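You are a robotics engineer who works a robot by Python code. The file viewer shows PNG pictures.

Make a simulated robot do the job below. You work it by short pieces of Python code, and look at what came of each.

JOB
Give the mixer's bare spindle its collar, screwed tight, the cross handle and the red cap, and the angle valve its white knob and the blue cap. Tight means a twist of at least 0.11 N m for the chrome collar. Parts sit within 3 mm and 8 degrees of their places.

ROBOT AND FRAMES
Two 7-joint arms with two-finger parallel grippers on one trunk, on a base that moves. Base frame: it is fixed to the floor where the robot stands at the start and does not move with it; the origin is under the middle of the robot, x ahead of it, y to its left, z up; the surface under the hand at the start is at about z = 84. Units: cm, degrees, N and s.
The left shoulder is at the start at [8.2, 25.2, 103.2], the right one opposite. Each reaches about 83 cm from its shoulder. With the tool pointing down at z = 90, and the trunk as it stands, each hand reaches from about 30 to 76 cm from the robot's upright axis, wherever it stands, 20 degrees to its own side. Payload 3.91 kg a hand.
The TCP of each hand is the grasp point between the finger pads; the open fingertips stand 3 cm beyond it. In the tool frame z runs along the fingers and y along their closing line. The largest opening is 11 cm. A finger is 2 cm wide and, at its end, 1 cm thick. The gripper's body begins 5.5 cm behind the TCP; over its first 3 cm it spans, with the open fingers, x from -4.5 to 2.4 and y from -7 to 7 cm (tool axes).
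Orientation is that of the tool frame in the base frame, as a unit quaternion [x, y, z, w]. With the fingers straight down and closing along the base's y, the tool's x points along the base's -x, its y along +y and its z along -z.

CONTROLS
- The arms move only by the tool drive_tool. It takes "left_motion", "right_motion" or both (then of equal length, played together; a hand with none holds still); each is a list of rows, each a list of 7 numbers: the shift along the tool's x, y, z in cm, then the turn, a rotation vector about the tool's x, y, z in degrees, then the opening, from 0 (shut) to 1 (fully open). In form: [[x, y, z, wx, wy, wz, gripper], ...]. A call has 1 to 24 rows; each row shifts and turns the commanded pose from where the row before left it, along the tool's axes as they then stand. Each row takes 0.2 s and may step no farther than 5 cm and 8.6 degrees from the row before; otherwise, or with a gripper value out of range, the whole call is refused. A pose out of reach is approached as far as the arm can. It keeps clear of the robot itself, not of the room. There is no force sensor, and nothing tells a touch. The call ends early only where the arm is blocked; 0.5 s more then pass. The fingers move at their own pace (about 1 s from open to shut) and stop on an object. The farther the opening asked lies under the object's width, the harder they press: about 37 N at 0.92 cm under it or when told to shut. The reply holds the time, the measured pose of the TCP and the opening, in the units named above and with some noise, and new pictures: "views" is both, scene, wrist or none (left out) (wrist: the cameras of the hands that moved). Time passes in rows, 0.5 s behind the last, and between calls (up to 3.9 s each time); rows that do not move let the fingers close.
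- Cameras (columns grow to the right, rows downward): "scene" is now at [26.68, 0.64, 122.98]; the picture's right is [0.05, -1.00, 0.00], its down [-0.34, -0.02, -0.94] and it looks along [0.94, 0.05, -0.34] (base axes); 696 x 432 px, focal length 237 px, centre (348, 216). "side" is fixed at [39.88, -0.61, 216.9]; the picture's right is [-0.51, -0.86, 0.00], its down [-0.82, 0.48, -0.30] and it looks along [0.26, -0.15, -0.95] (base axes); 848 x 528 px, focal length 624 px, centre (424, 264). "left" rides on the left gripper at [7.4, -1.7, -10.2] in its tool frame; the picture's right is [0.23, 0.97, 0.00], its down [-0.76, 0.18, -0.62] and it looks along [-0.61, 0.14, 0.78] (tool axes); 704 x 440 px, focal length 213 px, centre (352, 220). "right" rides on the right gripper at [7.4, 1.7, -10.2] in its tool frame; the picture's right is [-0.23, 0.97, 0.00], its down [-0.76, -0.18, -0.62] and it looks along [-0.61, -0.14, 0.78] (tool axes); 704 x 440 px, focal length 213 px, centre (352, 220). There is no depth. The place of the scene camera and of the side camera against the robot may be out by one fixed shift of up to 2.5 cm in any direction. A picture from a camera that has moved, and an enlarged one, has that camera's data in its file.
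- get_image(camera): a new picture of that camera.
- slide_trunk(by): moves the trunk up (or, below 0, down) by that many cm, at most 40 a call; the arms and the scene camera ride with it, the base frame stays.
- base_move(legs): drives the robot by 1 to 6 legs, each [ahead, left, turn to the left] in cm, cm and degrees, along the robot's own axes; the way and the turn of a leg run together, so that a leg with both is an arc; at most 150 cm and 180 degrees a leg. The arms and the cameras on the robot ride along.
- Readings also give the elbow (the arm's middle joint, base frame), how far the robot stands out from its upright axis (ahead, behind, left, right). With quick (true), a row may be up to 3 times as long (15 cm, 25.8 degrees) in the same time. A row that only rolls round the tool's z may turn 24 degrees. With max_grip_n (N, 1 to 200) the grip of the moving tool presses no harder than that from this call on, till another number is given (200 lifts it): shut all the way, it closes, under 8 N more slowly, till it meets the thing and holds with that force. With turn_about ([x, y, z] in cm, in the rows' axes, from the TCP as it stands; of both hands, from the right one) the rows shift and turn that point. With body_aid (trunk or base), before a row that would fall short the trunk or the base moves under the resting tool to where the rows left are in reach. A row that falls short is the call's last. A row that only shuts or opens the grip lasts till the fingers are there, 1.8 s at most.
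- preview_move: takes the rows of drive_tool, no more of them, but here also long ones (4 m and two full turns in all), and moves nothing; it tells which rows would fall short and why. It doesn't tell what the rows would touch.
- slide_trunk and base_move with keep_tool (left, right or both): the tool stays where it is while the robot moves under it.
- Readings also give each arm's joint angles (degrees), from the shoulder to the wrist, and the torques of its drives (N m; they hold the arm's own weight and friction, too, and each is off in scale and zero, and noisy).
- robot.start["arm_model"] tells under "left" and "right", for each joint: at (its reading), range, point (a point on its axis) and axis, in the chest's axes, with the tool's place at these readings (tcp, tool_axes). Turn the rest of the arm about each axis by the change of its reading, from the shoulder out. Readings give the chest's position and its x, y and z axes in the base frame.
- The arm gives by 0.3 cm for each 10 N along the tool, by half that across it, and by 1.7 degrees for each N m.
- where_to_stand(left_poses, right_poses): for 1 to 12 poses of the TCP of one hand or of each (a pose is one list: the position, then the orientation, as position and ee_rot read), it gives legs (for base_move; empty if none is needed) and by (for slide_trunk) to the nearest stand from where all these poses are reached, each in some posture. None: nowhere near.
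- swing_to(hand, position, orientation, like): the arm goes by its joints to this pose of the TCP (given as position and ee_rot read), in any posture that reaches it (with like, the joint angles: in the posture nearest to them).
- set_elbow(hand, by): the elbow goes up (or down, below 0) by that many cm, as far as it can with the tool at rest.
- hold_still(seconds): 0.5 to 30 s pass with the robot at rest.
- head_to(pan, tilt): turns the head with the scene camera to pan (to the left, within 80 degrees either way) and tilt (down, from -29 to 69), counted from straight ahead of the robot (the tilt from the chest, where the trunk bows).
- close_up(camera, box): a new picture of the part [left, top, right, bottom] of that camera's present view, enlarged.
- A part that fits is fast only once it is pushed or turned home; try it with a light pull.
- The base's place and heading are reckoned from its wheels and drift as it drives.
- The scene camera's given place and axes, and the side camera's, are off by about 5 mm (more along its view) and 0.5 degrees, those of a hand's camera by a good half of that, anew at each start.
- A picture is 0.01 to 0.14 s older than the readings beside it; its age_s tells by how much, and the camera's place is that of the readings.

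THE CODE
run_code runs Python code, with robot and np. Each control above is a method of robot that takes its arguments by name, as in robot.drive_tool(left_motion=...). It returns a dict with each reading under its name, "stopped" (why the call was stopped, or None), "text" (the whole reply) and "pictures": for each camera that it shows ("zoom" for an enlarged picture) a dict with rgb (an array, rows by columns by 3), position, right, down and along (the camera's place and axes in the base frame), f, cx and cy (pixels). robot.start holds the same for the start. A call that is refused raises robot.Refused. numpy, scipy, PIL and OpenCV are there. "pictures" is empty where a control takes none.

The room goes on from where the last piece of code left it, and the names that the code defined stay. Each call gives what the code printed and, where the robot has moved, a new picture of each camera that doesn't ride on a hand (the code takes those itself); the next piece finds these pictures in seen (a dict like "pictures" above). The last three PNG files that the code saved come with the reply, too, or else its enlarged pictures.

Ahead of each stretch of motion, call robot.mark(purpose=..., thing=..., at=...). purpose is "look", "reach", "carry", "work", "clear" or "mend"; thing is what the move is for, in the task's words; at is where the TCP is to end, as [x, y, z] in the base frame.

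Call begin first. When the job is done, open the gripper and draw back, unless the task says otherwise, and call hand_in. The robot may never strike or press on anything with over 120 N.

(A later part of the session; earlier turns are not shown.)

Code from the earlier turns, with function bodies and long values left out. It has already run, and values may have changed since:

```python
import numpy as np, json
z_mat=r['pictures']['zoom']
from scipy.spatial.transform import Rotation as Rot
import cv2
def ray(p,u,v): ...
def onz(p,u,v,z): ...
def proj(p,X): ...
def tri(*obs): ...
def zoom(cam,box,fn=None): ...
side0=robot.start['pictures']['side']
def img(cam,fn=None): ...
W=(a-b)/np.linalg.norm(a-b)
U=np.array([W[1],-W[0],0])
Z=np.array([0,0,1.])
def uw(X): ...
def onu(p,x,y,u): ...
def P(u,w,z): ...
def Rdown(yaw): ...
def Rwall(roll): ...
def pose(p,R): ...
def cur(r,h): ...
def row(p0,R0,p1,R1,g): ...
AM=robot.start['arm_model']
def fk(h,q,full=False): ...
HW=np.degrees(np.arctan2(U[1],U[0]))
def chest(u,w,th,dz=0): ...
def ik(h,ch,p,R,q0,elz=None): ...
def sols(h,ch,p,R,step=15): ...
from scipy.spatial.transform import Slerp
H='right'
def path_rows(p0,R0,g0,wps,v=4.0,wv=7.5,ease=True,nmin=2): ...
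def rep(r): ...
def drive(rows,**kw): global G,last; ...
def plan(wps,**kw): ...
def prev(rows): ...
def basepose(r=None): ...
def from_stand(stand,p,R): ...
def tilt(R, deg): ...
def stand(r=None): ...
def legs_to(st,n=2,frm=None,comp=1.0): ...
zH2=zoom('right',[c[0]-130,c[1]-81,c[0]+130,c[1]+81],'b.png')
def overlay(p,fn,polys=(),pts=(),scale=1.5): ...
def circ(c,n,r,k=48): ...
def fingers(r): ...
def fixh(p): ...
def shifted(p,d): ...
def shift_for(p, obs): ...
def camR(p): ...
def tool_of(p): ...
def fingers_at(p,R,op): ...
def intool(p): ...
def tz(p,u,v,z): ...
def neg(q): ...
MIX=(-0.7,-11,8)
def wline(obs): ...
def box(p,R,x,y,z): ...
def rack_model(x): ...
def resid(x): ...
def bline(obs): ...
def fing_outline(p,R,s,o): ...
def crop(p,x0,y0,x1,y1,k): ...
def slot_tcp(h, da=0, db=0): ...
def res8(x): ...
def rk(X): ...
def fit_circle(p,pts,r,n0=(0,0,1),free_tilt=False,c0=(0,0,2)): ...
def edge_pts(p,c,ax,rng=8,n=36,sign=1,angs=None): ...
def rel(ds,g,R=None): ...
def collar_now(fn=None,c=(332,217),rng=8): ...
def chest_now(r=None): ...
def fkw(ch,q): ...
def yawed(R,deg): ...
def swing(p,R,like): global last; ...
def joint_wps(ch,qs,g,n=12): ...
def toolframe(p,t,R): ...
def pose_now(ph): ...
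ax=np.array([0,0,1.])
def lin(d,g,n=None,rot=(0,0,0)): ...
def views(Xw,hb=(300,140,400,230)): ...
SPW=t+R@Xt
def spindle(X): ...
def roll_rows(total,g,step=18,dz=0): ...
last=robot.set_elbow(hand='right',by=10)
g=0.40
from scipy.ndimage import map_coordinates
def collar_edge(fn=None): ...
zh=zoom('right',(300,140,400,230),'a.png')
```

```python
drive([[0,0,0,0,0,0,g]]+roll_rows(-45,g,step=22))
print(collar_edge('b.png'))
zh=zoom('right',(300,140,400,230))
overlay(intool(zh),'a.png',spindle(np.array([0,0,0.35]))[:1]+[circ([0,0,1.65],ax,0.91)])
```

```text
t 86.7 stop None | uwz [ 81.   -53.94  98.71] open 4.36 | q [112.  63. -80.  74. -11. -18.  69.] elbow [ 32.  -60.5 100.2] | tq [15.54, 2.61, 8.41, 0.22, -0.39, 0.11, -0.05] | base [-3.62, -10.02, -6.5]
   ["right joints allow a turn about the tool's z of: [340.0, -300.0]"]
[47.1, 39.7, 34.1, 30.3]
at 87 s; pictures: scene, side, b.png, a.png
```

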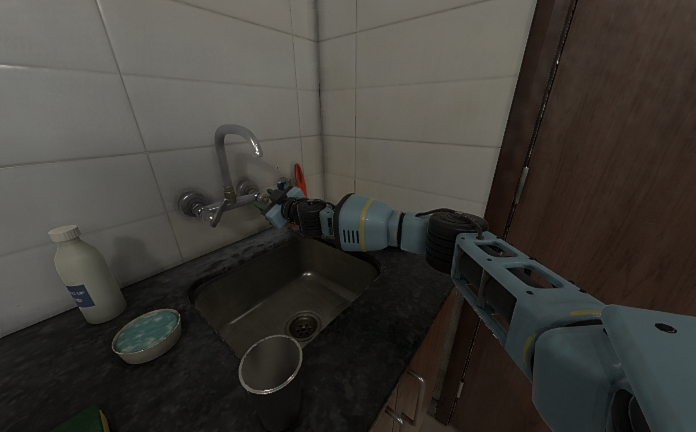

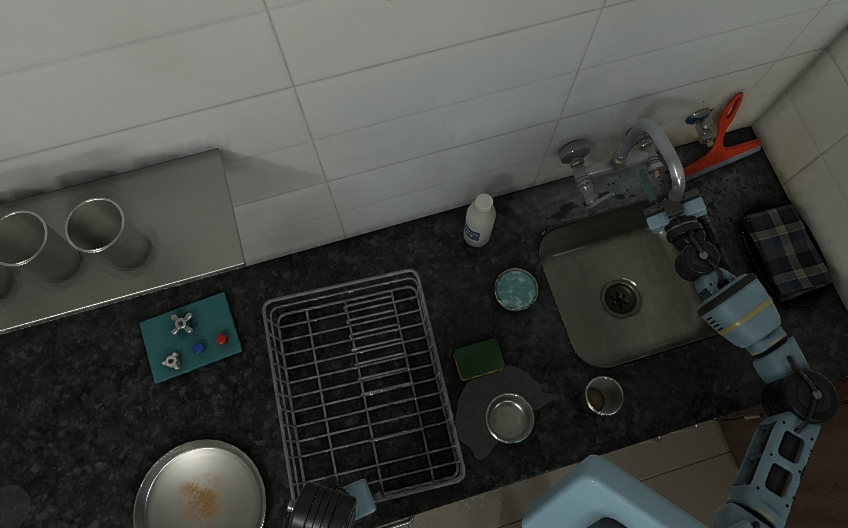

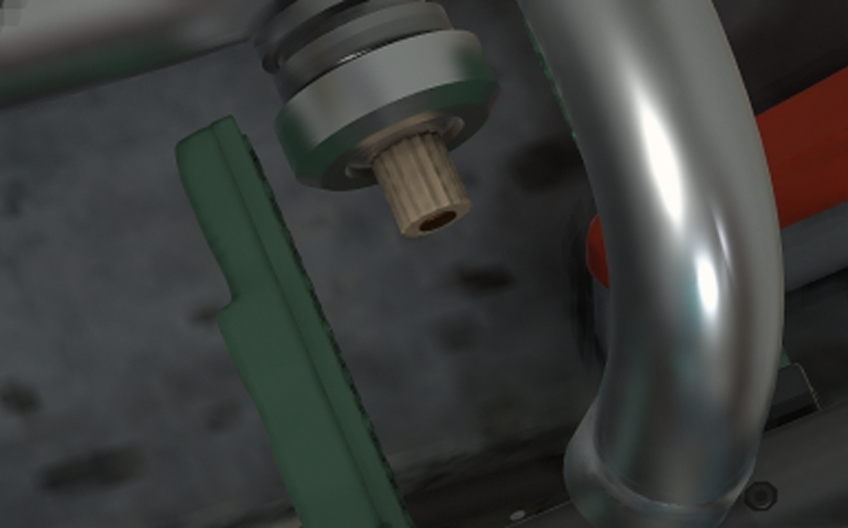

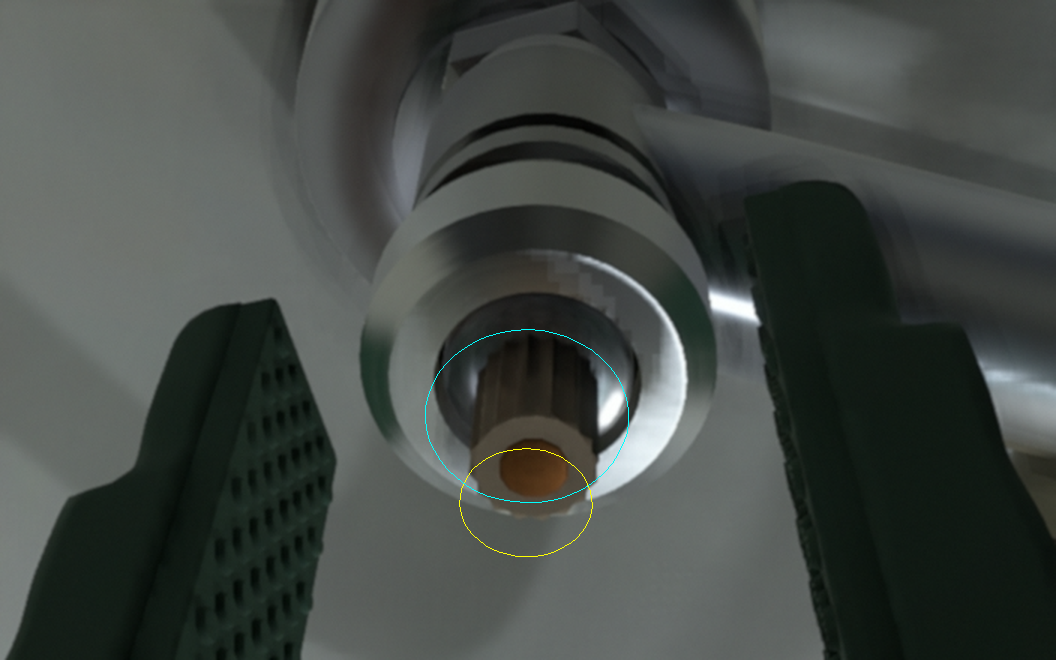

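```python
drive([[0.32,0.07,0,0,0,0,g],[0,0,0,0,0,0,0]],max_grip_n=30)
base_tq=last['right_joint torques'][6]
for k in range(5):
    drive([[0,0,0,0,0,2.5,0],[0,0,0,0,0,2.5,0]]); print(collar_edge())
    if last['right_joint torques'][6]>0.22: break
zh=zoom('right',(300,140,400,230),'a.png')
```

```text
t 87.6 stop None | uwz [ 81.04 -53.99  98.36] open 3.24 | q [113.  63. -82.  73. -13. -18.  72.] elbow [ 31.7 -60.4 100.5] | tq [16.62, 4.18, 8.64, 0.06, -0.3, -0.18, -0.16] | base [-3.61, -10.02, -6.5]
   ["right joints allow a turn about the tool's z of: [340.0, -300.0]"]
t 88.3 stop None | uwz [ 81.04 -53.97  98.39] open 3.24 | q [112.  63. -80.  73. -12. -18.  74.] elbow [ 32.  -60.3 100.1] | tq [17.19, 4.7, 9.34, -0.56, -0.13, -0.27, 0.24] | base [-3.62, -10.02, -6.5]
   ["right joints allow a turn about the tool's z of: [330.0, -300.0]"]
[47.1, 39.4, 34.1, 30.1]
at 88 s; pictures: scene, side, a.png
```

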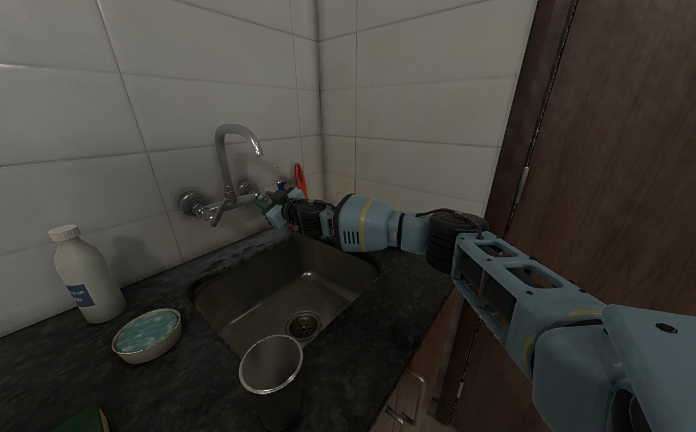

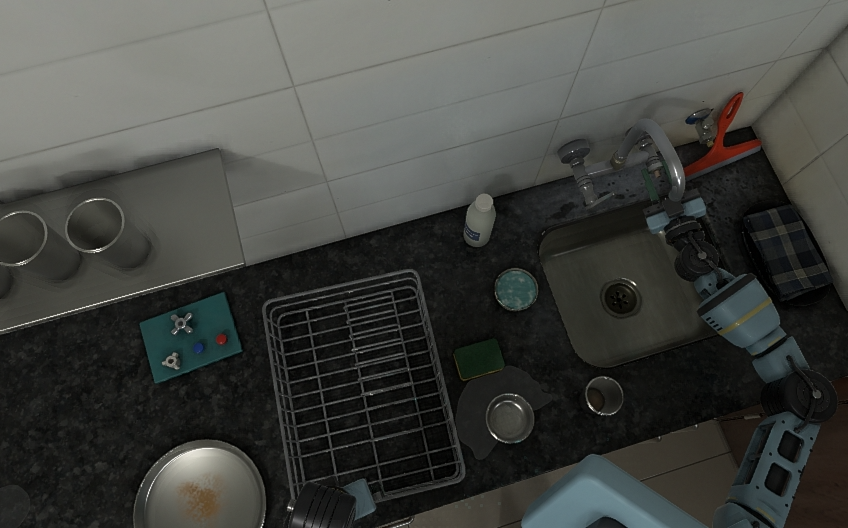

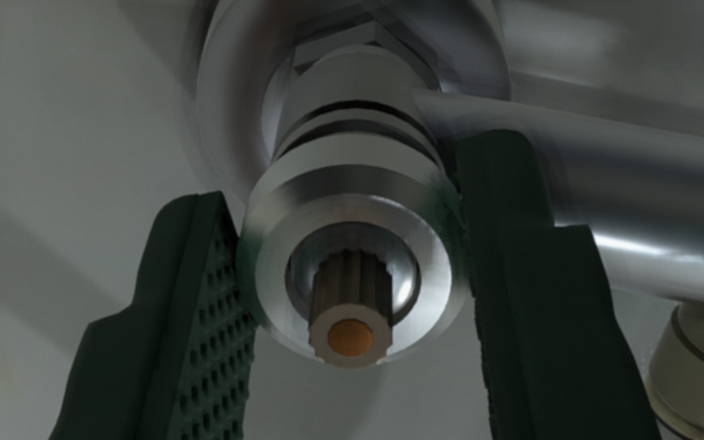

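```python
drive([[0,0,0,0,0,2,0],[0,0,0,0,0,2,0]]); print(collar_edge())
```

```text
t 88.9 stop None | uwz [ 81.03 -53.99  98.33] open 3.24 | q [110.  63. -78.  73. -12. -18.  77.] elbow [ 31.7 -60.4  99.7] | tq [16.5, 5.67, 9.77, -0.75, -0.09, -0.45, 0.2] | base [-3.62, -10.02, -6.5]
   ["right joints allow a turn about the tool's z of: [330.0, -310.0]"]
[47.3, 39.1, 34.5, 30.3]
at 89 s; pictures: scene, side, 252_zoom.png
```

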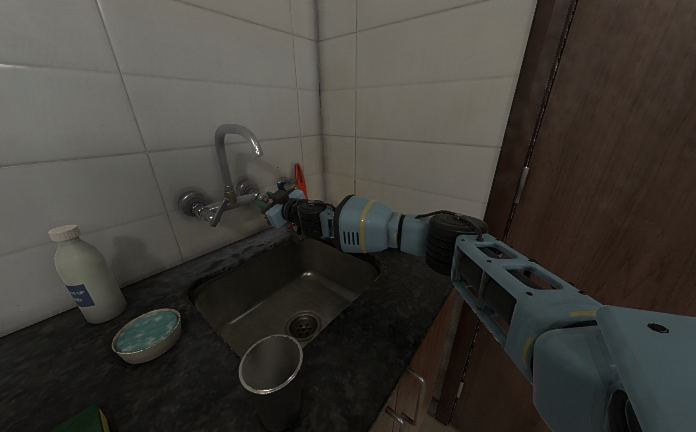

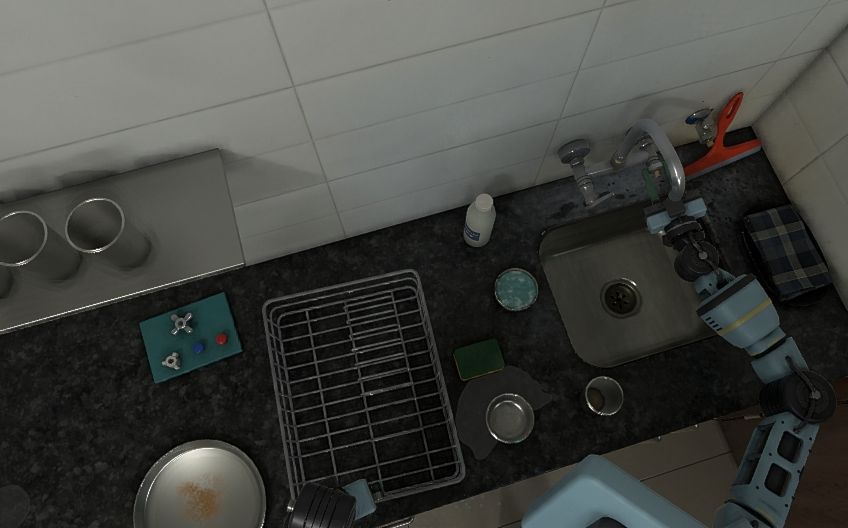

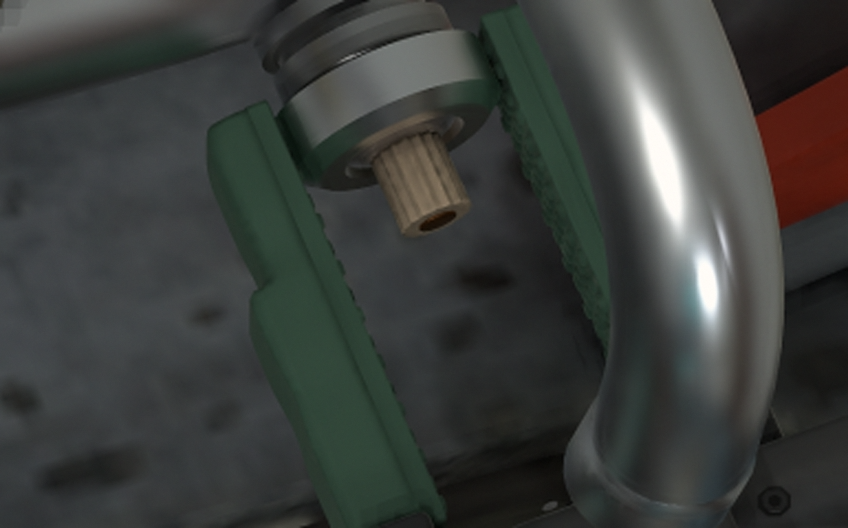

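```python
tips=[onz(fixh(zH2),*uv,87.15) for uv in [(416,243),(527,270),(472,368)]]; cx_=onz(fixh(zH2),453,322,87.75)
print([np.degrees(np.arctan2((p_-cx_)@W,(p_-cx_)@U)).round(1) for p_ in tips],[np.linalg.norm((p_-cx_)[:2]).round(2) for p_ in tips],uw(cx_))
ts=[onz(z_mat,*uv,87.15) for uv in [(315,256),(407,164),(318,175),(407,251)]]
print(np.degrees(np.arctan2((ts[1]-ts[0])@W,(ts[1]-ts[0])@U)),np.degrees(np.arctan2((ts[2]-ts[3])@W,(ts[2]-ts[3])@U)))
for st in ((-0.5,26,60),(-0.5,29,60),(-0.5,28,63)):
    q,e,el=ik('right',chest(*st),P(80.4,52.1,88.7),Rdown(HW-14),np.array([130,55,-90,45,90,-95,60.]),elz=105); print(st,q.round(),round(e,3),el)
PICK2=(-0.5,28.5,61)
Rx=Rdown(HW-14)
for pp,tl in ((P(68,46,103),30),(P(70,47,103),35)):
    q,e,el=ik('right',chest(*PICK2),pp,tilt(Rx,tl),np.array([140,65,-90,95,80,-105,80.]),elz=107); print(q.round(),round(e,3),el)
    pc,Rc=from_stand(PICK2,pp,tilt(Rx,tl)); print(uw(pc),uw(Rc[:,2]),uw(Rc[:,0]))
```

```text
[np.float64(-145.0), np.float64(126.5), np.float64(35.5)] [np.float64(2.6), np.float64(2.44), np.float64(2.38)] [80.35 51.78 87.75]
-57.02825440185304 35.51686086860742
(-0.5, 26, 60) [128.  45. -86.  31.  86. -95.  60.] 0.0 [ 56.92  32.27 105.01]
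(-0.5, 29, 60) [128.  53. -89.  42.  88. -95.  63.] 0.0 [ 58.2   30.84 105.  ]
(-0.5, 28, 63) [129.  57. -89.  45.  89. -95.  64.] 0.0 [ 58.6   30.44 105.  ]
[ 141.   75.  -82.  107.   70. -112.   97.] 0.0 [ 58.33  17.77 107.01]
[ 54.03 -54.95 103.  ] [ 0.3  -0.4  -0.87] [-0.31  0.82 -0.49]
[ 141.   74.  -83.  106.   64. -110.   95.] 0.0 [ 58.44  18.4  107.01]
[ 56.03 -55.95 103.  ] [ 0.34 -0.46 -0.82] [-0.28  0.78 -0.56]
at 89 s; pictures: none, as the robot has not moved
```

```python
def sim(q0,rows,wts=(1,1,1,1,1,1,1)):
    q=np.array(q0,float); lo,hi=np.array(AM[H]['range']).T; p,R=fk(H,q); out=[]; Wi=np.diag(wts)
    for r in rows:
        for k in range(4):
            p=p+R@np.array(r[:3])/4 if False else p
        p1=p+R@np.array(r[:3]); R1=R@Rot.from_rotvec(r[3:6],degrees=True).as_matrix()
        for s_ in np.linspace(0.25,1,4):
            pt_=p+(p1-p)*s_; Rt_=R@Rot.from_rotvec(np.array(r[3:6])*s_,degrees=True).as_matrix()
            for it in range(4):
                pp,RR,pts,axs=fk(H,q,True)
                J=np.vstack([np.cross(axs,pp-pts).T/30,axs.T]); e=np.r_[(pt_-pp)/30,Rot.from_matrix(Rt_@RR.T).as_rotvec()]
                dq=Wi@J.T@np.linalg.solve(J@Wi@J.T+1e-4*np.eye(6),e); q=np.clip(q+np.degrees(dq),lo,hi)
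        p,R=p1,R1; out.append(q.copy())
    return np.array(out)
print(sim([131,63,-110,75,-25,-22,-139],roll_rows(120,0))[-1].round(),'real 102 62 -66 74 -6 -18 -58')
print(sim([144,59,-132,74,-31,-26,-1],roll_rows(170,0))[-1].round(),'real 102 62 -65 74 -3 -18 108')
def show(rows,step=3):
    ch=chest_now(); qs=sim(last['right_joint angles'],rows)
    for i in list(range(step-1,len(qs)-1,step))+[len(qs)-1]:
        p,R,E,Wr=fkw(ch,qs[i]); print('   ',i,qs[i].round(),'tcp',uw(p).round(1),'elbow',uw(E).round(1),'wrist',uw(Wr).round(0))
    print('    min elbow z',round(min(fkw(ch,q_)[2][2] for q_ in qs),1))
PICK2=(-0.5,29,61); Rx=Rdown(HW-9.5)
pc,Rc=from_stand(PICK2,P(69,47,103),tilt(Rx,32))
pt,Rt=cur(last,H)
def rmix(Ra,Rb,s): return Slerp([0,1],Rot.from_matrix(np.array([Ra,Rb])))(s).as_matrix()
gx=0.55
rows=[[0,0,0,0,0,0,g]]+path_rows(pt,Rt,g,[(pt-U*5,Rt,g),(P(68,-55,99.5),rmix(Rt,Rc,0.3),0.5),(pc,Rc,gx)])
prev(rows); show(rows)
```

```text
[102.  63. -66.  75.  -5. -18. -59.] real 102 62 -66 74 -6 -18 -58
[104.  63. -69.  74.  -7. -18. 115.] real 102 62 -65 74 -3 -18 108
17 rows: every row is in reach
    2 [108.  71. -78.  86. -12. -23.  78.] tcp [ 76.6 -53.9  98.6] elbow [ 28.2 -63.  100.2] wrist [ 58. -54.  99.]
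    5 [114.  79. -80. 105.  12. -47.  70.] tcp [ 69.8 -54.7  99.3] elbow [ 24.3 -65.2 102.2] wrist [ 52. -51. 103.]
    8 [119.  80. -77. 113.  30. -71.  72.] tcp [ 64.7 -55.2 100.4] elbow [ 23.8 -65.4 103.3] wrist [ 49. -48. 108.]
    11 [124.  78. -73. 114.  45. -92.  78.] tcp [ 60.  -55.4 101.5] elbow [ 24.6 -65.  104.2] wrist [ 48. -47. 113.]
    14 [ 128.   75.  -69.  109.   59. -109.   87.] tcp [ 56.1 -55.4 102.7] elbow [ 26.2 -64.2 105.2] wrist [ 48. -47. 118.]
    16 [ 129.   73.  -68.  106.   64. -115.   90.] tcp [ 54.9 -55.3 103.2] elbow [ 26.8 -63.9 105.6] wrist [ 49. -47. 119.]
    min elbow z 99.8
at 89 s; pictures: scene, side
```

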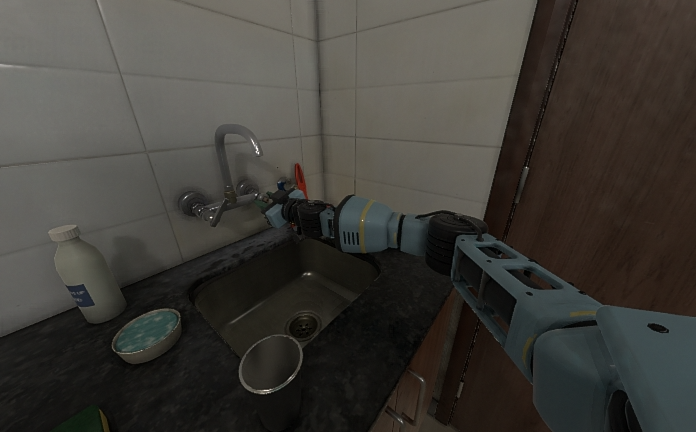

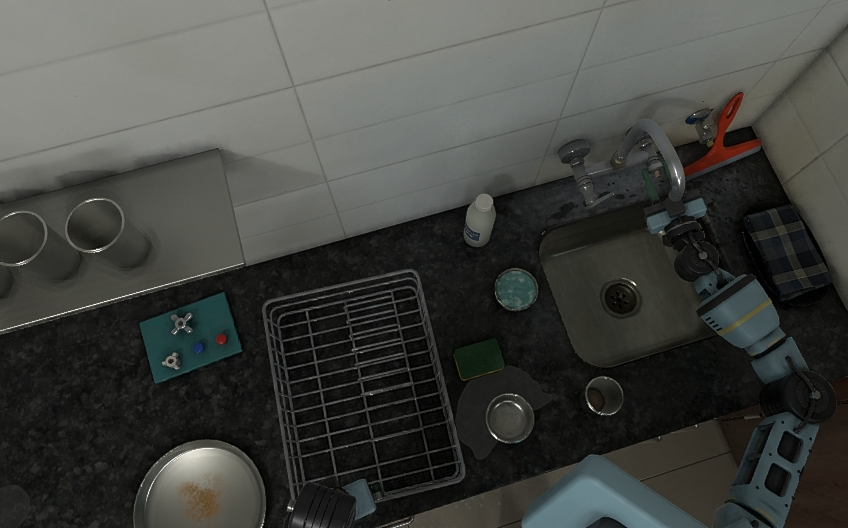

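```python
def lean_to(R,deg,az): # lean the fingers by deg toward wall-frame azimuth az
    d=U*np.cos(np.radians(az))+W*np.sin(np.radians(az)); return Rot.from_rotvec(np.cross(d,Z)*np.radians(deg)).as_matrix()@R
print(uw(lean_to(Rx,30,0)[:,2]))
for pp,tl,az,yw in ((P(68,49,103),25,50,25),(P(68,50,104),35,50,30),(P(68,48,104),20,50,20)):
    Rcw=lean_to(yawed(Rx,yw),tl,az)
    pc,Rc=from_stand(PICK2,pp,Rcw)
    rows=[[0,0,0,0,0,0,g]]+path_rows(pt,Rt,g,[(pt-U*5,Rt,g),(P(69,-54,99.8),rmix(Rt,Rc,0.3),0.5),(pc,Rc,gx)])
    qs=sim(last['right_joint angles'],rows); print(uw(pc),len(rows),qs[-1].round(),uw(fkw(chest_now(),qs[-1])[2]))
    rows2=path_rows(pp,Rcw,gx,[(P(78,51.5,98),rmix(Rcw,Rx,0.85),gx),(P(80.4,52,94),Rx,gx),(P(80.4,52,88.6),Rx,gx)])
    q2=sim(qs[-1],rows2); print('   pick',q2[-1].round(),[round(fkw(chest(*PICK2),q_)[2][2],1) for q_ in q2])
```

```text
[ 0.5  -0.   -0.87]
[ 56.03 -53.45 103.  ] 16 [136.  79. -74. 102.  84. -96.  67.] [ 23.6  -65.38 106.03]
   pick [125.  55. -81.  45.  83. -97.  60.] [np.float64(106.1), np.float64(106.5), np.float64(106.8), np.float64(107.0), np.float64(107.2), np.float64(107.1), np.float64(105.9), np.float64(104.6), np.float64(104.1)]
[ 56.84 -52.85 104.  ] 15 [135.  82. -73. 108.  79. -88.  65.] [ 22.14 -65.99 105.62]
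   pick [125.  55. -80.  45.  83. -98.  60.] [np.float64(105.7), np.float64(106.0), np.float64(106.4), np.float64(106.6), np.float64(106.8), np.float64(107.0), np.float64(107.0), np.float64(105.9), np.float64(104.6), np.float64(104.0)]
[ 55.23 -54.05 104.  ] 17 [ 137.   77.  -73.   99.   87. -102.   70.] [ 24.48 -64.95 106.52]
   pick [125.  55. -80.  45.  83. -97.  60.] [np.float64(106.6), np.float64(106.9), np.float64(107.2), np.float64(107.3), np.float64(107.1), np.float64(105.9), np.float64(104.6), np.float64(104.0)]
at 89 s; pictures: none, as the robot has not moved
```

```python
CARP=P(68,49,103); CARR=lean_to(yawed(Rx,25),25,50)
pc,Rc=from_stand(PICK2,CARP,CARR)
rows=[[0,0,0,0,0,0,g]]+path_rows(pt,Rt,g,[(pt-U*5,Rt,g),(P(69,-54,99.8),rmix(Rt,Rc,0.3),0.5),(pc,Rc,gx)])
prev(rows)
robot.mark(purpose='clear',thing='chrome collar',at=pc.tolist())
drive(rows,max_grip_n=200)
zT6=zoom('scene',[232,178,292,215],'a.png')
if last['stopped'] is None and last['right_elbow'][2]>104.5:
    robot.mark(purpose='reach',thing='cross handle',at=P(80.4,52,88.7).tolist())
    last=robot.base_move(legs=legs_to(PICK2,2)); rep(last); print(stand())
    Rh=img('right'); c=proj(Rh,P(78,51,86.5)); zH20=zoom('right',[c[0]-100,c[1]-62,c[0]+100,c[1]+62],'b.png')
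```

```text
16 rows: every row is in reach
t 92.9 stop None | uwz [ 55.89 -53.21 103.14] open 6.02 | q [130.  79. -68. 103.  84. -97.  68.] elbow [ 23.6 -65.5 105.6] | tq [9.88, -1.81, 7.51, -1.39, -0.2, 0.51, -0.06] | base [-3.62, -10.02, -6.5]
   ["right joints allow a turn about the tool's z of: [100.0, -240.0]"]
t 97.0 stop None | uwz [ 67.44  50.45 103.01] open 6.02 | q [130.  79. -68. 103.  84. -96.  68.] elbow [ 58.6  17.3 105.6] | tq [9.09, -1.39, 7.11, -0.42, -0.17, 0.54, -0.06] | base [7.17, 28.3, 47.9]
[-0.05 29.19 62.22]
at 97 s; pictures: scene, side, a.png, b.png
```

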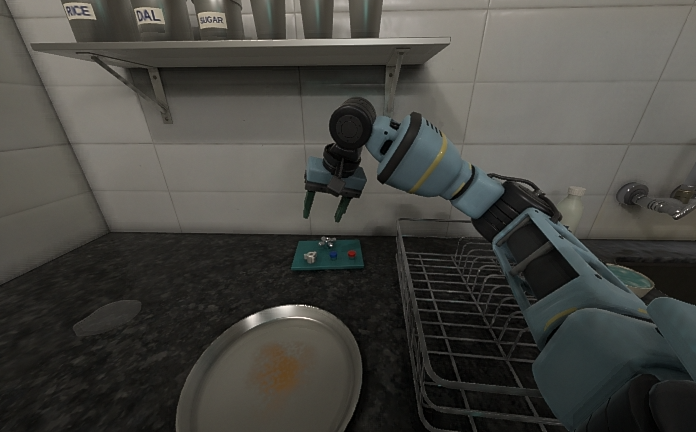

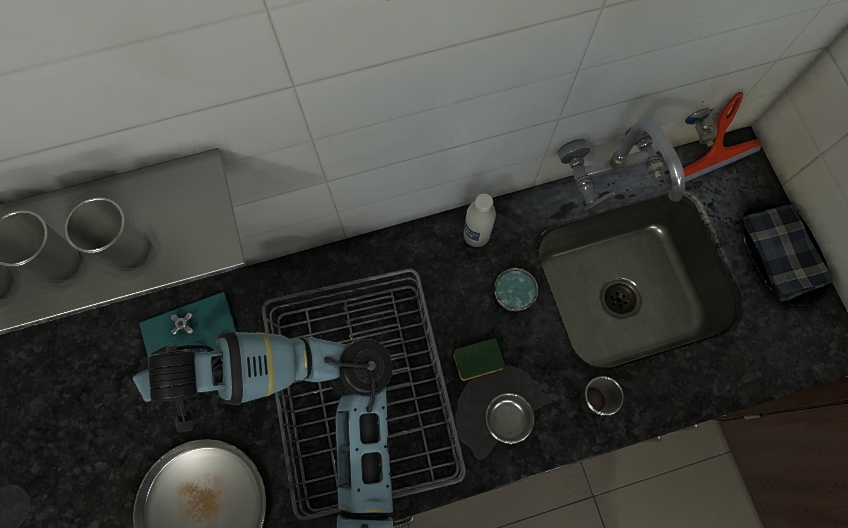

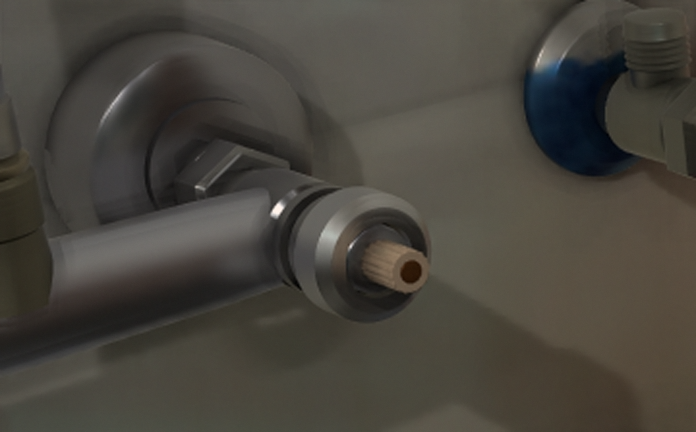

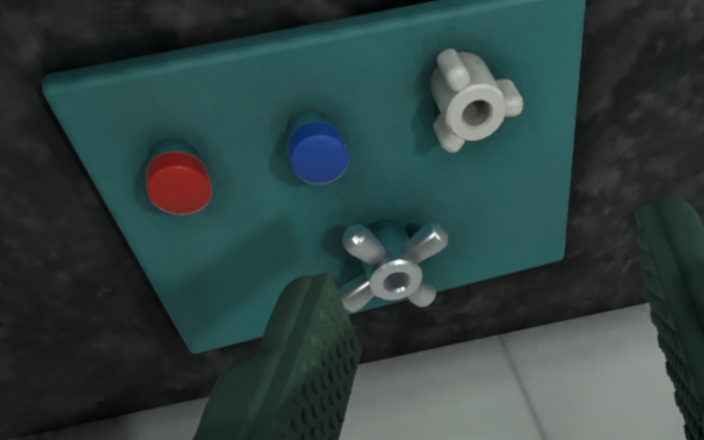

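```python
Xx=onz(fixh(zH20),397,281,87.8); print(uw(Xx), uw(onz(fixh(zH20),180,189,86.85)), uw(onz(fixh(zH20),320,159,86.85)), uw(onz(fixh(zH20),477,112,87.1)))
tips=[onz(fixh(zH20),*uv,87.2) for uv in [(353,238),(440,235),(347,303),(424,297)]]
a1=np.degrees(np.arctan2((tips[3]-tips[0])@W,(tips[3]-tips[0])@U)); a2=np.degrees(np.arctan2((tips[1]-tips[2])@W,(tips[1]-tips[2])@U)); print(a1,a2)
Rx=Rdown(HW+(a1+a2)/2-90)
pt,Rt=cur(last,H); ph=Xx+[0,0,5.0]
rows=plan([(ph-U*2.5+[0,0,4.5],rmix(Rt,Rx,0.85),0.52),(ph,Rx,0.5)])
prev(rows+[[0,0,4.5,0,0,0,0.5]]); show(rows+[[0,0,4.5,0,0,0,0.5]],step=4)
drive(rows)
zH21=zoom('right',(290,125,420,215))
overlay(intool(zH21),'a.png',fingers_at(np.zeros(3),np.eye(3),last['right_opening'])+[circ([0,0,5],ax,0.6),circ([0,0,5],ax,1.1)]+[[np.array([s*2.3,-2.3,5.6]),np.array([-s*2.3,2.3,5.6])] for s in (1,-1)])
zP5=zoom('scene',[298,212,362,262],'b.png')
```

```text
[80.44 52.65 87.8 ] [75.2  45.2  86.85] [74.66 50.11 86.85] [73.28 55.89 87.1 ]
36.41654333556574 126.87922857031208
9 rows: every row is in reach
    3 [ 130.   67.  -71.   74.   81. -104.   65.] tcp [ 75.   52.3 100.1] elbow [ 59.4  24.7 106.3] wrist [ 72.  50. 119.]
    7 [ 127.   54.  -75.   43.   78. -103.   58.] tcp [80.5 52.9 92.8] elbow [ 58.7  32.  105.5] wrist [ 81.  53. 112.]
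    8 [122.  56. -75.  45.  80. -98.  59.] tcp [80.5 52.9 88.3] elbow [ 58.9  31.2 103.4] wrist [ 81.  53. 107.]
    min elbow z 103.4
t 99.8 stop None | uwz [80.5  52.73 92.85] open 5.54 | q [ 126.   54.  -72.   42.   76. -104.   57.] elbow [ 58.8  31.8 105.2] | tq [15.5, -0.52, 4.67, 1.86, 0.12, 0.19, 0.0] | base [7.17, 28.32, 47.9]
   ["right joints allow a turn about the tool's z of: [110.0, -230.0]"]
at 100 s; pictures: scene, side, a.png, b.png
```

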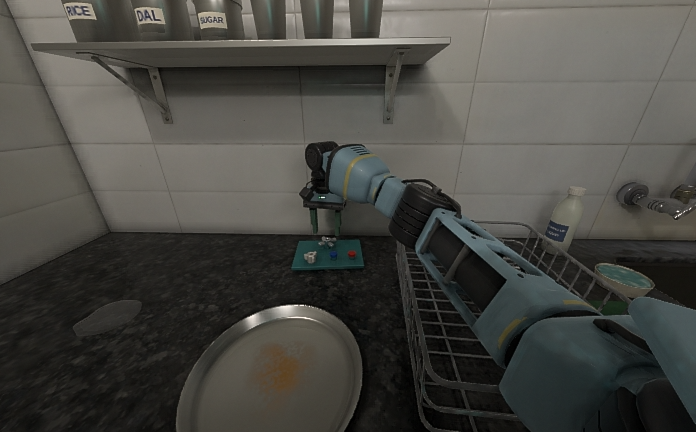

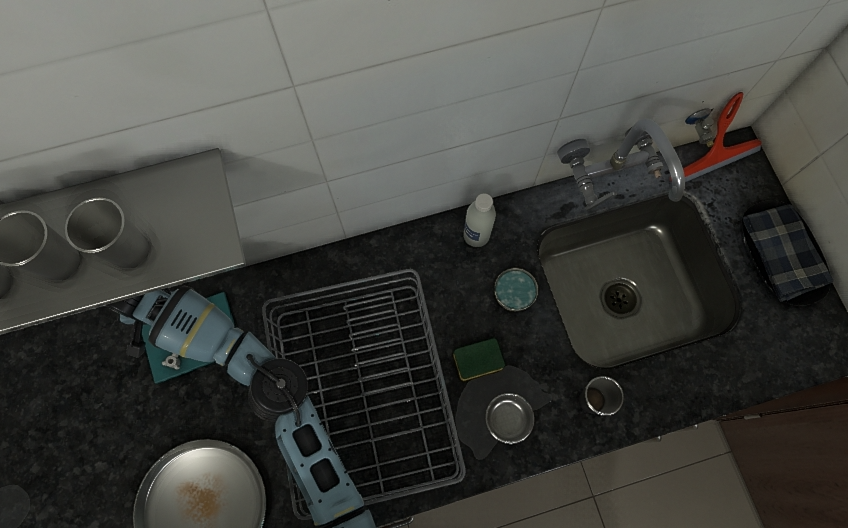

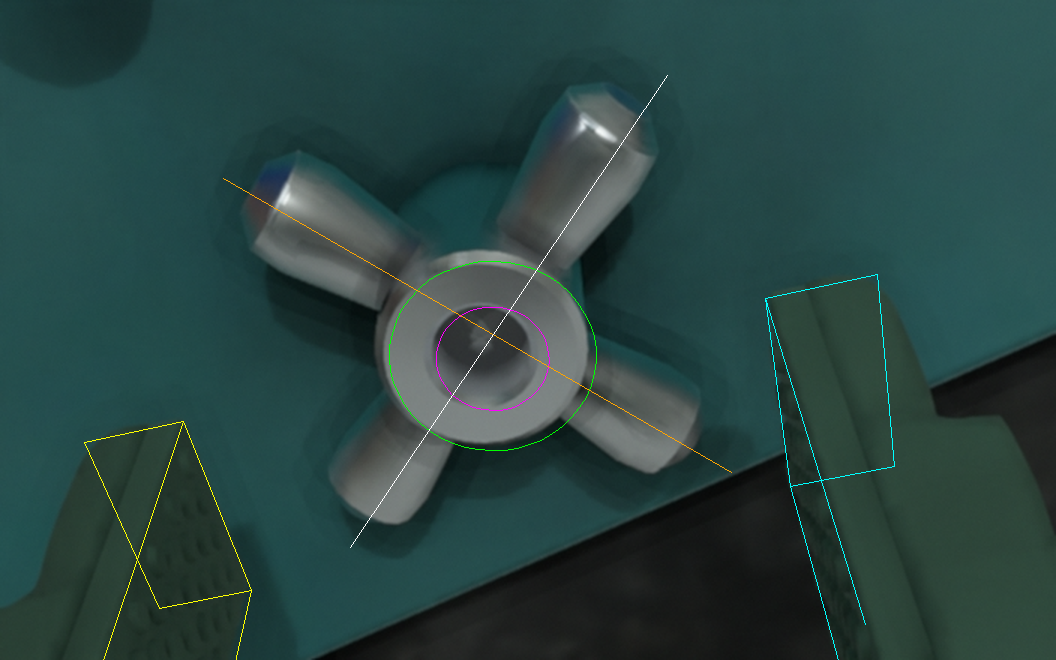

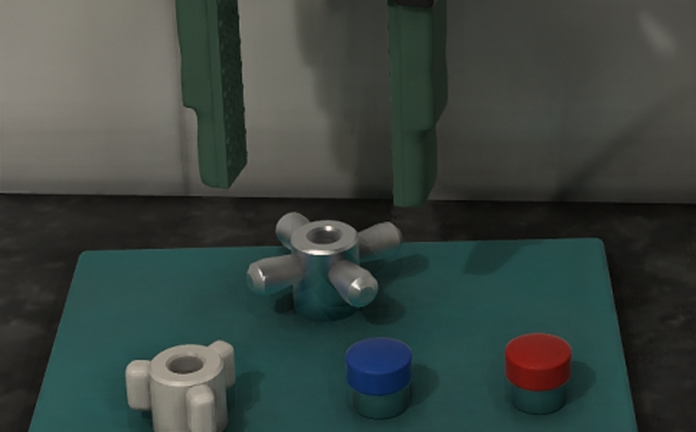

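```python
g=0.46
drive([[0.03,-0.04,0.6,0,0,-0.3,0.48],[0.03,-0.04,1.2,0,0,-0.4,g],[0,0,1.3,0,0,-0.3,g],[0,0,0.7,0,0,0,g],[0,0,0.2,0,0,0,g]])
zH22=zoom('right',(285,150,425,250))
def crossm(c): 
    c=np.array(c,float); return [circ(c,ax,0.6),circ(c,ax,1.05)]+[[c+np.array([s*2.1,-2.1,0.65]),c+np.array([-s*2.1,2.1,0.65])] for s in (1,-1)]
overlay(intool(zH22),'a.png',fingers_at(np.zeros(3),np.eye(3),last['right_opening'])+crossm([0,0,1.0]))
zP6=zoom('scene',[298,212,362,262],'b.png')
```

```text
t 101.1 stop None | uwz [80.21 52.82 88.96] open 5.05 | q [122.  56. -75.  46.  80. -99.  58.] elbow [ 58.6  30.7 103.8] | tq [15.46, 0.83, 5.4, 1.56, 0.2, 0.27, -0.01] | base [7.17, 28.32, 47.9]
   ["right joints allow a turn about the tool's z of: [110.0, -230.0]"]
at 101 s; pictures: scene, side, a.png, b.png
```

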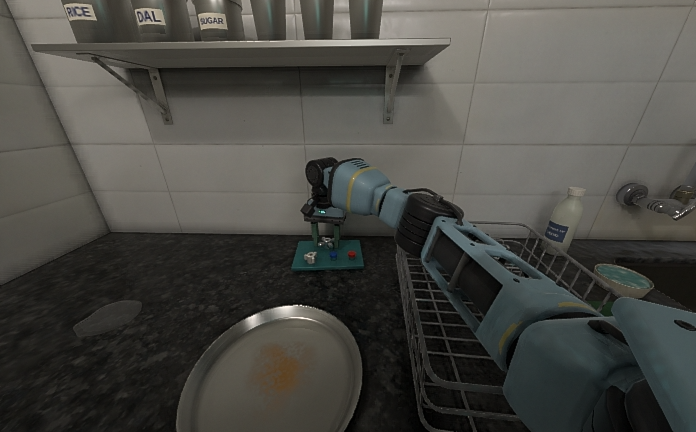

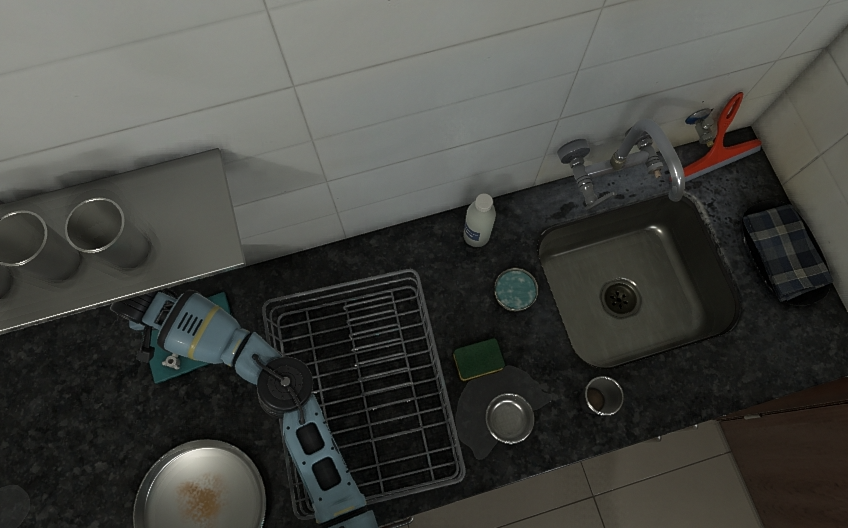

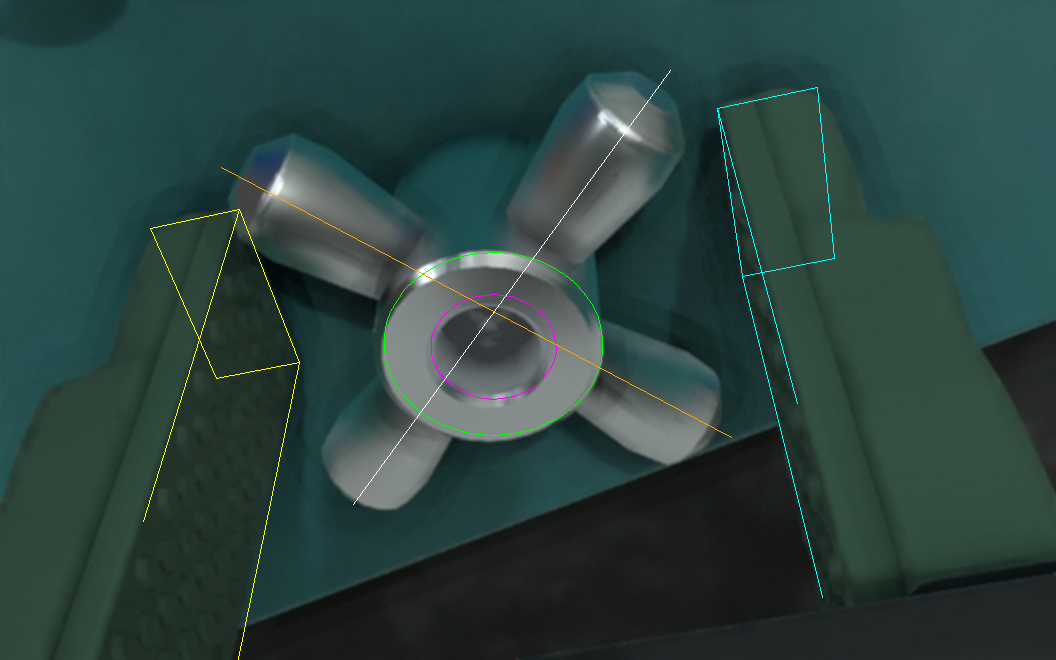

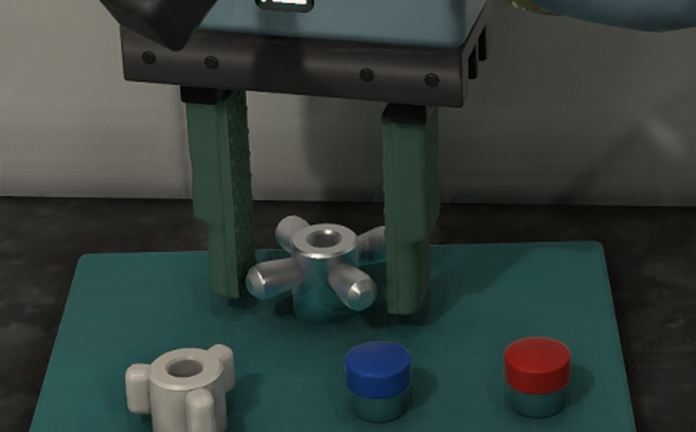

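```python
drive([[0,0,0,0,0,0,0]])
zH23=zoom('right',(285,150,425,250))
overlay(intool(zH23),'a.png',fingers_at(np.zeros(3),np.eye(3),last['right_opening'])+crossm([0,0,1.0]))
robot.mark(purpose='carry',thing='cross handle',at=P(81.3,-53.8,98.7).tolist())
if 2.2<last['right_opening']<4.2:
    drive([[0,0,-0.4,0,0,0,0],[0,0,-1.0,0,0,0,0],[0,0,-1.4,0,0,0,0],[0,0,-1.2,0,0,0,0]])
    zH24=zoom('right',(285,150,425,250))
    overlay(intool(zH24),'b.png',crossm([0,0,1.0]))
    zP7=zoom('scene',[303,208,351,248],'c.png')
```

```text
t 102.0 stop None | uwz [80.21 52.82 88.97] open 3.46 | q [122.  56. -74.  46.  80. -99.  58.] elbow [ 58.6  30.7 103.8] | tq [16.0, 0.36, 5.24, 1.22, 0.02, 0.1, -0.08] | base [7.17, 28.32, 47.9]
   ["right joints allow a turn about the tool's z of: [110.0, -230.0]"]
t 103.2 stop None | uwz [80.42 52.61 93.03] open 3.46 | q [ 126.   55.  -74.   43.   77. -103.   57.] elbow [ 58.6  31.6 105.3] | tq [16.62, -1.08, 4.71, 1.49, -0.01, 0.11, -0.05] | base [7.17, 28.32, 47.9]
   ["right joints allow a turn about the tool's z of: [110.0, -230.0]"]
at 103 s; pictures: scene, side, a.png, b.png, c.png
```

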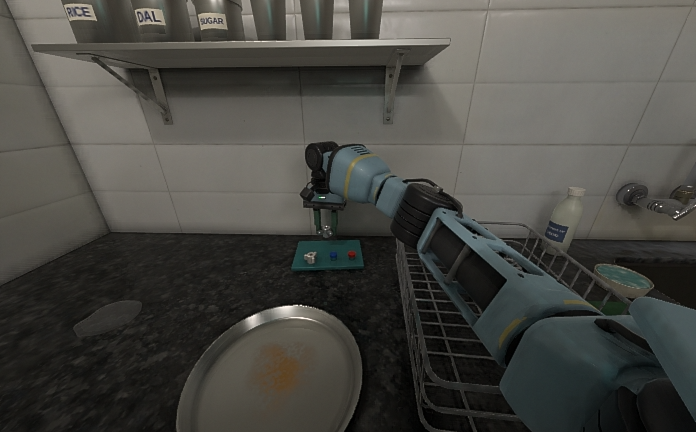

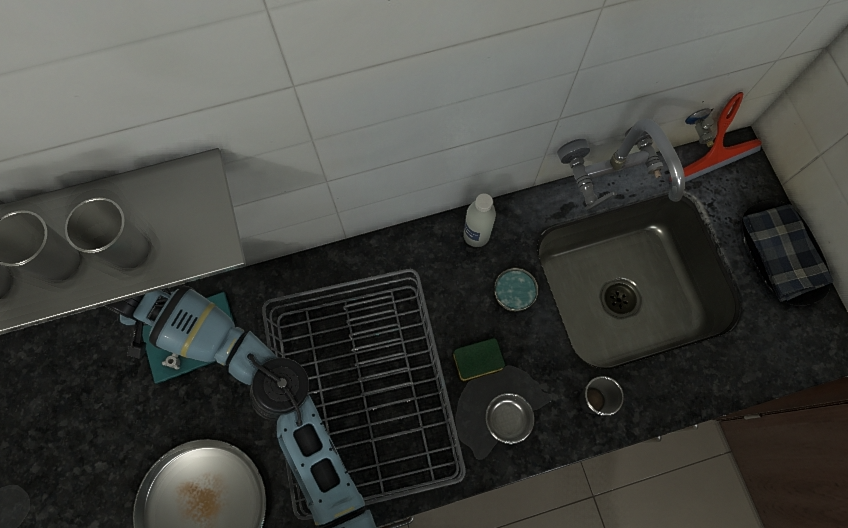

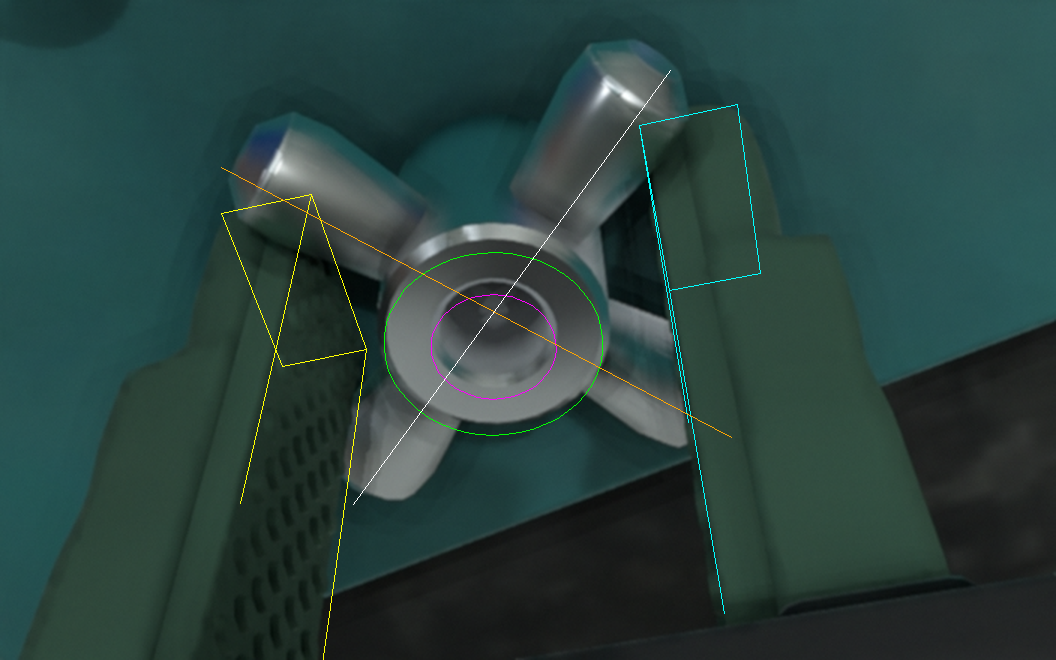

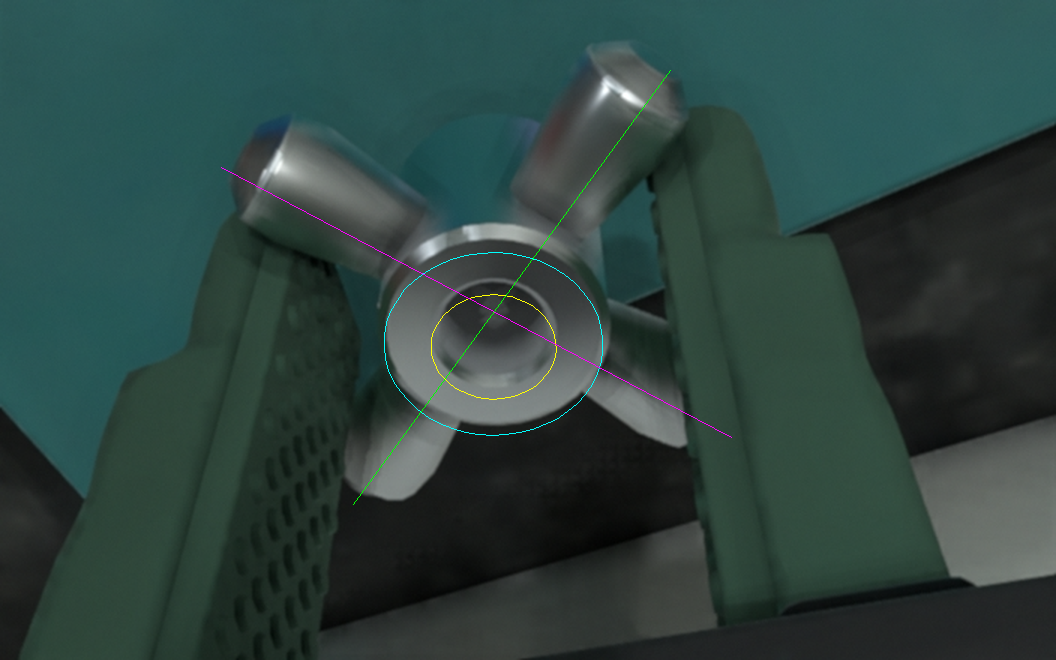

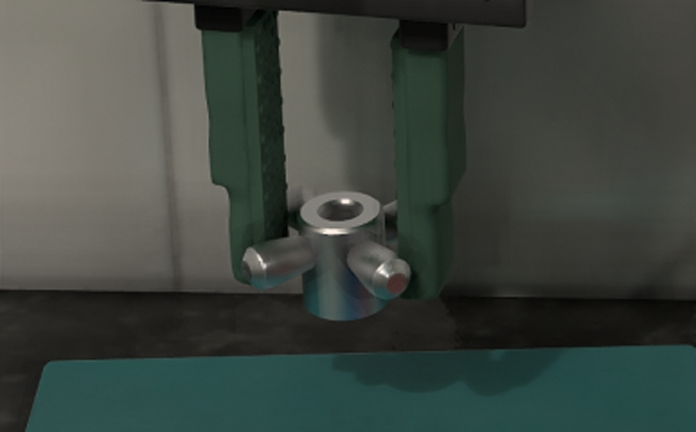

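```python
for z_ in (1.1,1.25,1.4): print(z_,tz(zH24,495/1.5,331/1.5,z_))
pt,Rt=cur(last,H)
b_,Rb_=basepose()
def at_robot(stand_,p,R): return from_stand(stand_,p,R)
pc,Rc=from_stand(PICK2,CARP,CARR)
rows=plan([(pt-U*2.5+[0,0,4.5],rmix(Rt,Rc,0.15),0),(pc,Rc,0)])
prev(rows)
drive(rows)
za=zoom('right',(285,150,425,250))
if last['stopped'] is None and last['right_elbow'][2]>104.5:
    last=robot.base_move(legs=legs_to(MIX,2)); rep(last); print(stand())
    zb=zoom('right',(285,150,425,250)); overlay(intool(zb),'a.png',crossm([0,0,1.0]))
    zT7=zoom('scene',[215,160,335,235],'b.png')
```

```text
1.1 [0.13 0.04 1.1 ]
1.25 [0.03 0.02 1.25]
1.4 [-0.06 -0.    1.4 ]
8 rows: every row is in reach
t 105.1 stop None | uwz [ 67.98  50.91 102.78] open 3.46 | q [129.  79. -67. 102.  83. -96.  66.] elbow [ 58.7  17.6 105.5] | tq [10.23, -1.52, 7.63, -0.55, -0.15, 0.52, -0.1] | base [7.17, 28.32, 47.9]
   ["right joints allow a turn about the tool's z of: [100.0, -230.0]"]
t 109.1 stop None | uwz [ 55.36 -55.01 102.87] open 3.42 | q [129.  79. -67. 102.  83. -96.  66.] elbow [ 22.7 -66.3 105.4] | tq [10.1, -0.74, 7.76, -0.74, -0.13, 0.63, -0.13] | base [-4.49, -10.7, -7.2]
[ -1.7  -11.48   7.12]
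at 109 s; pictures: scene, side, a.png, b.png
```

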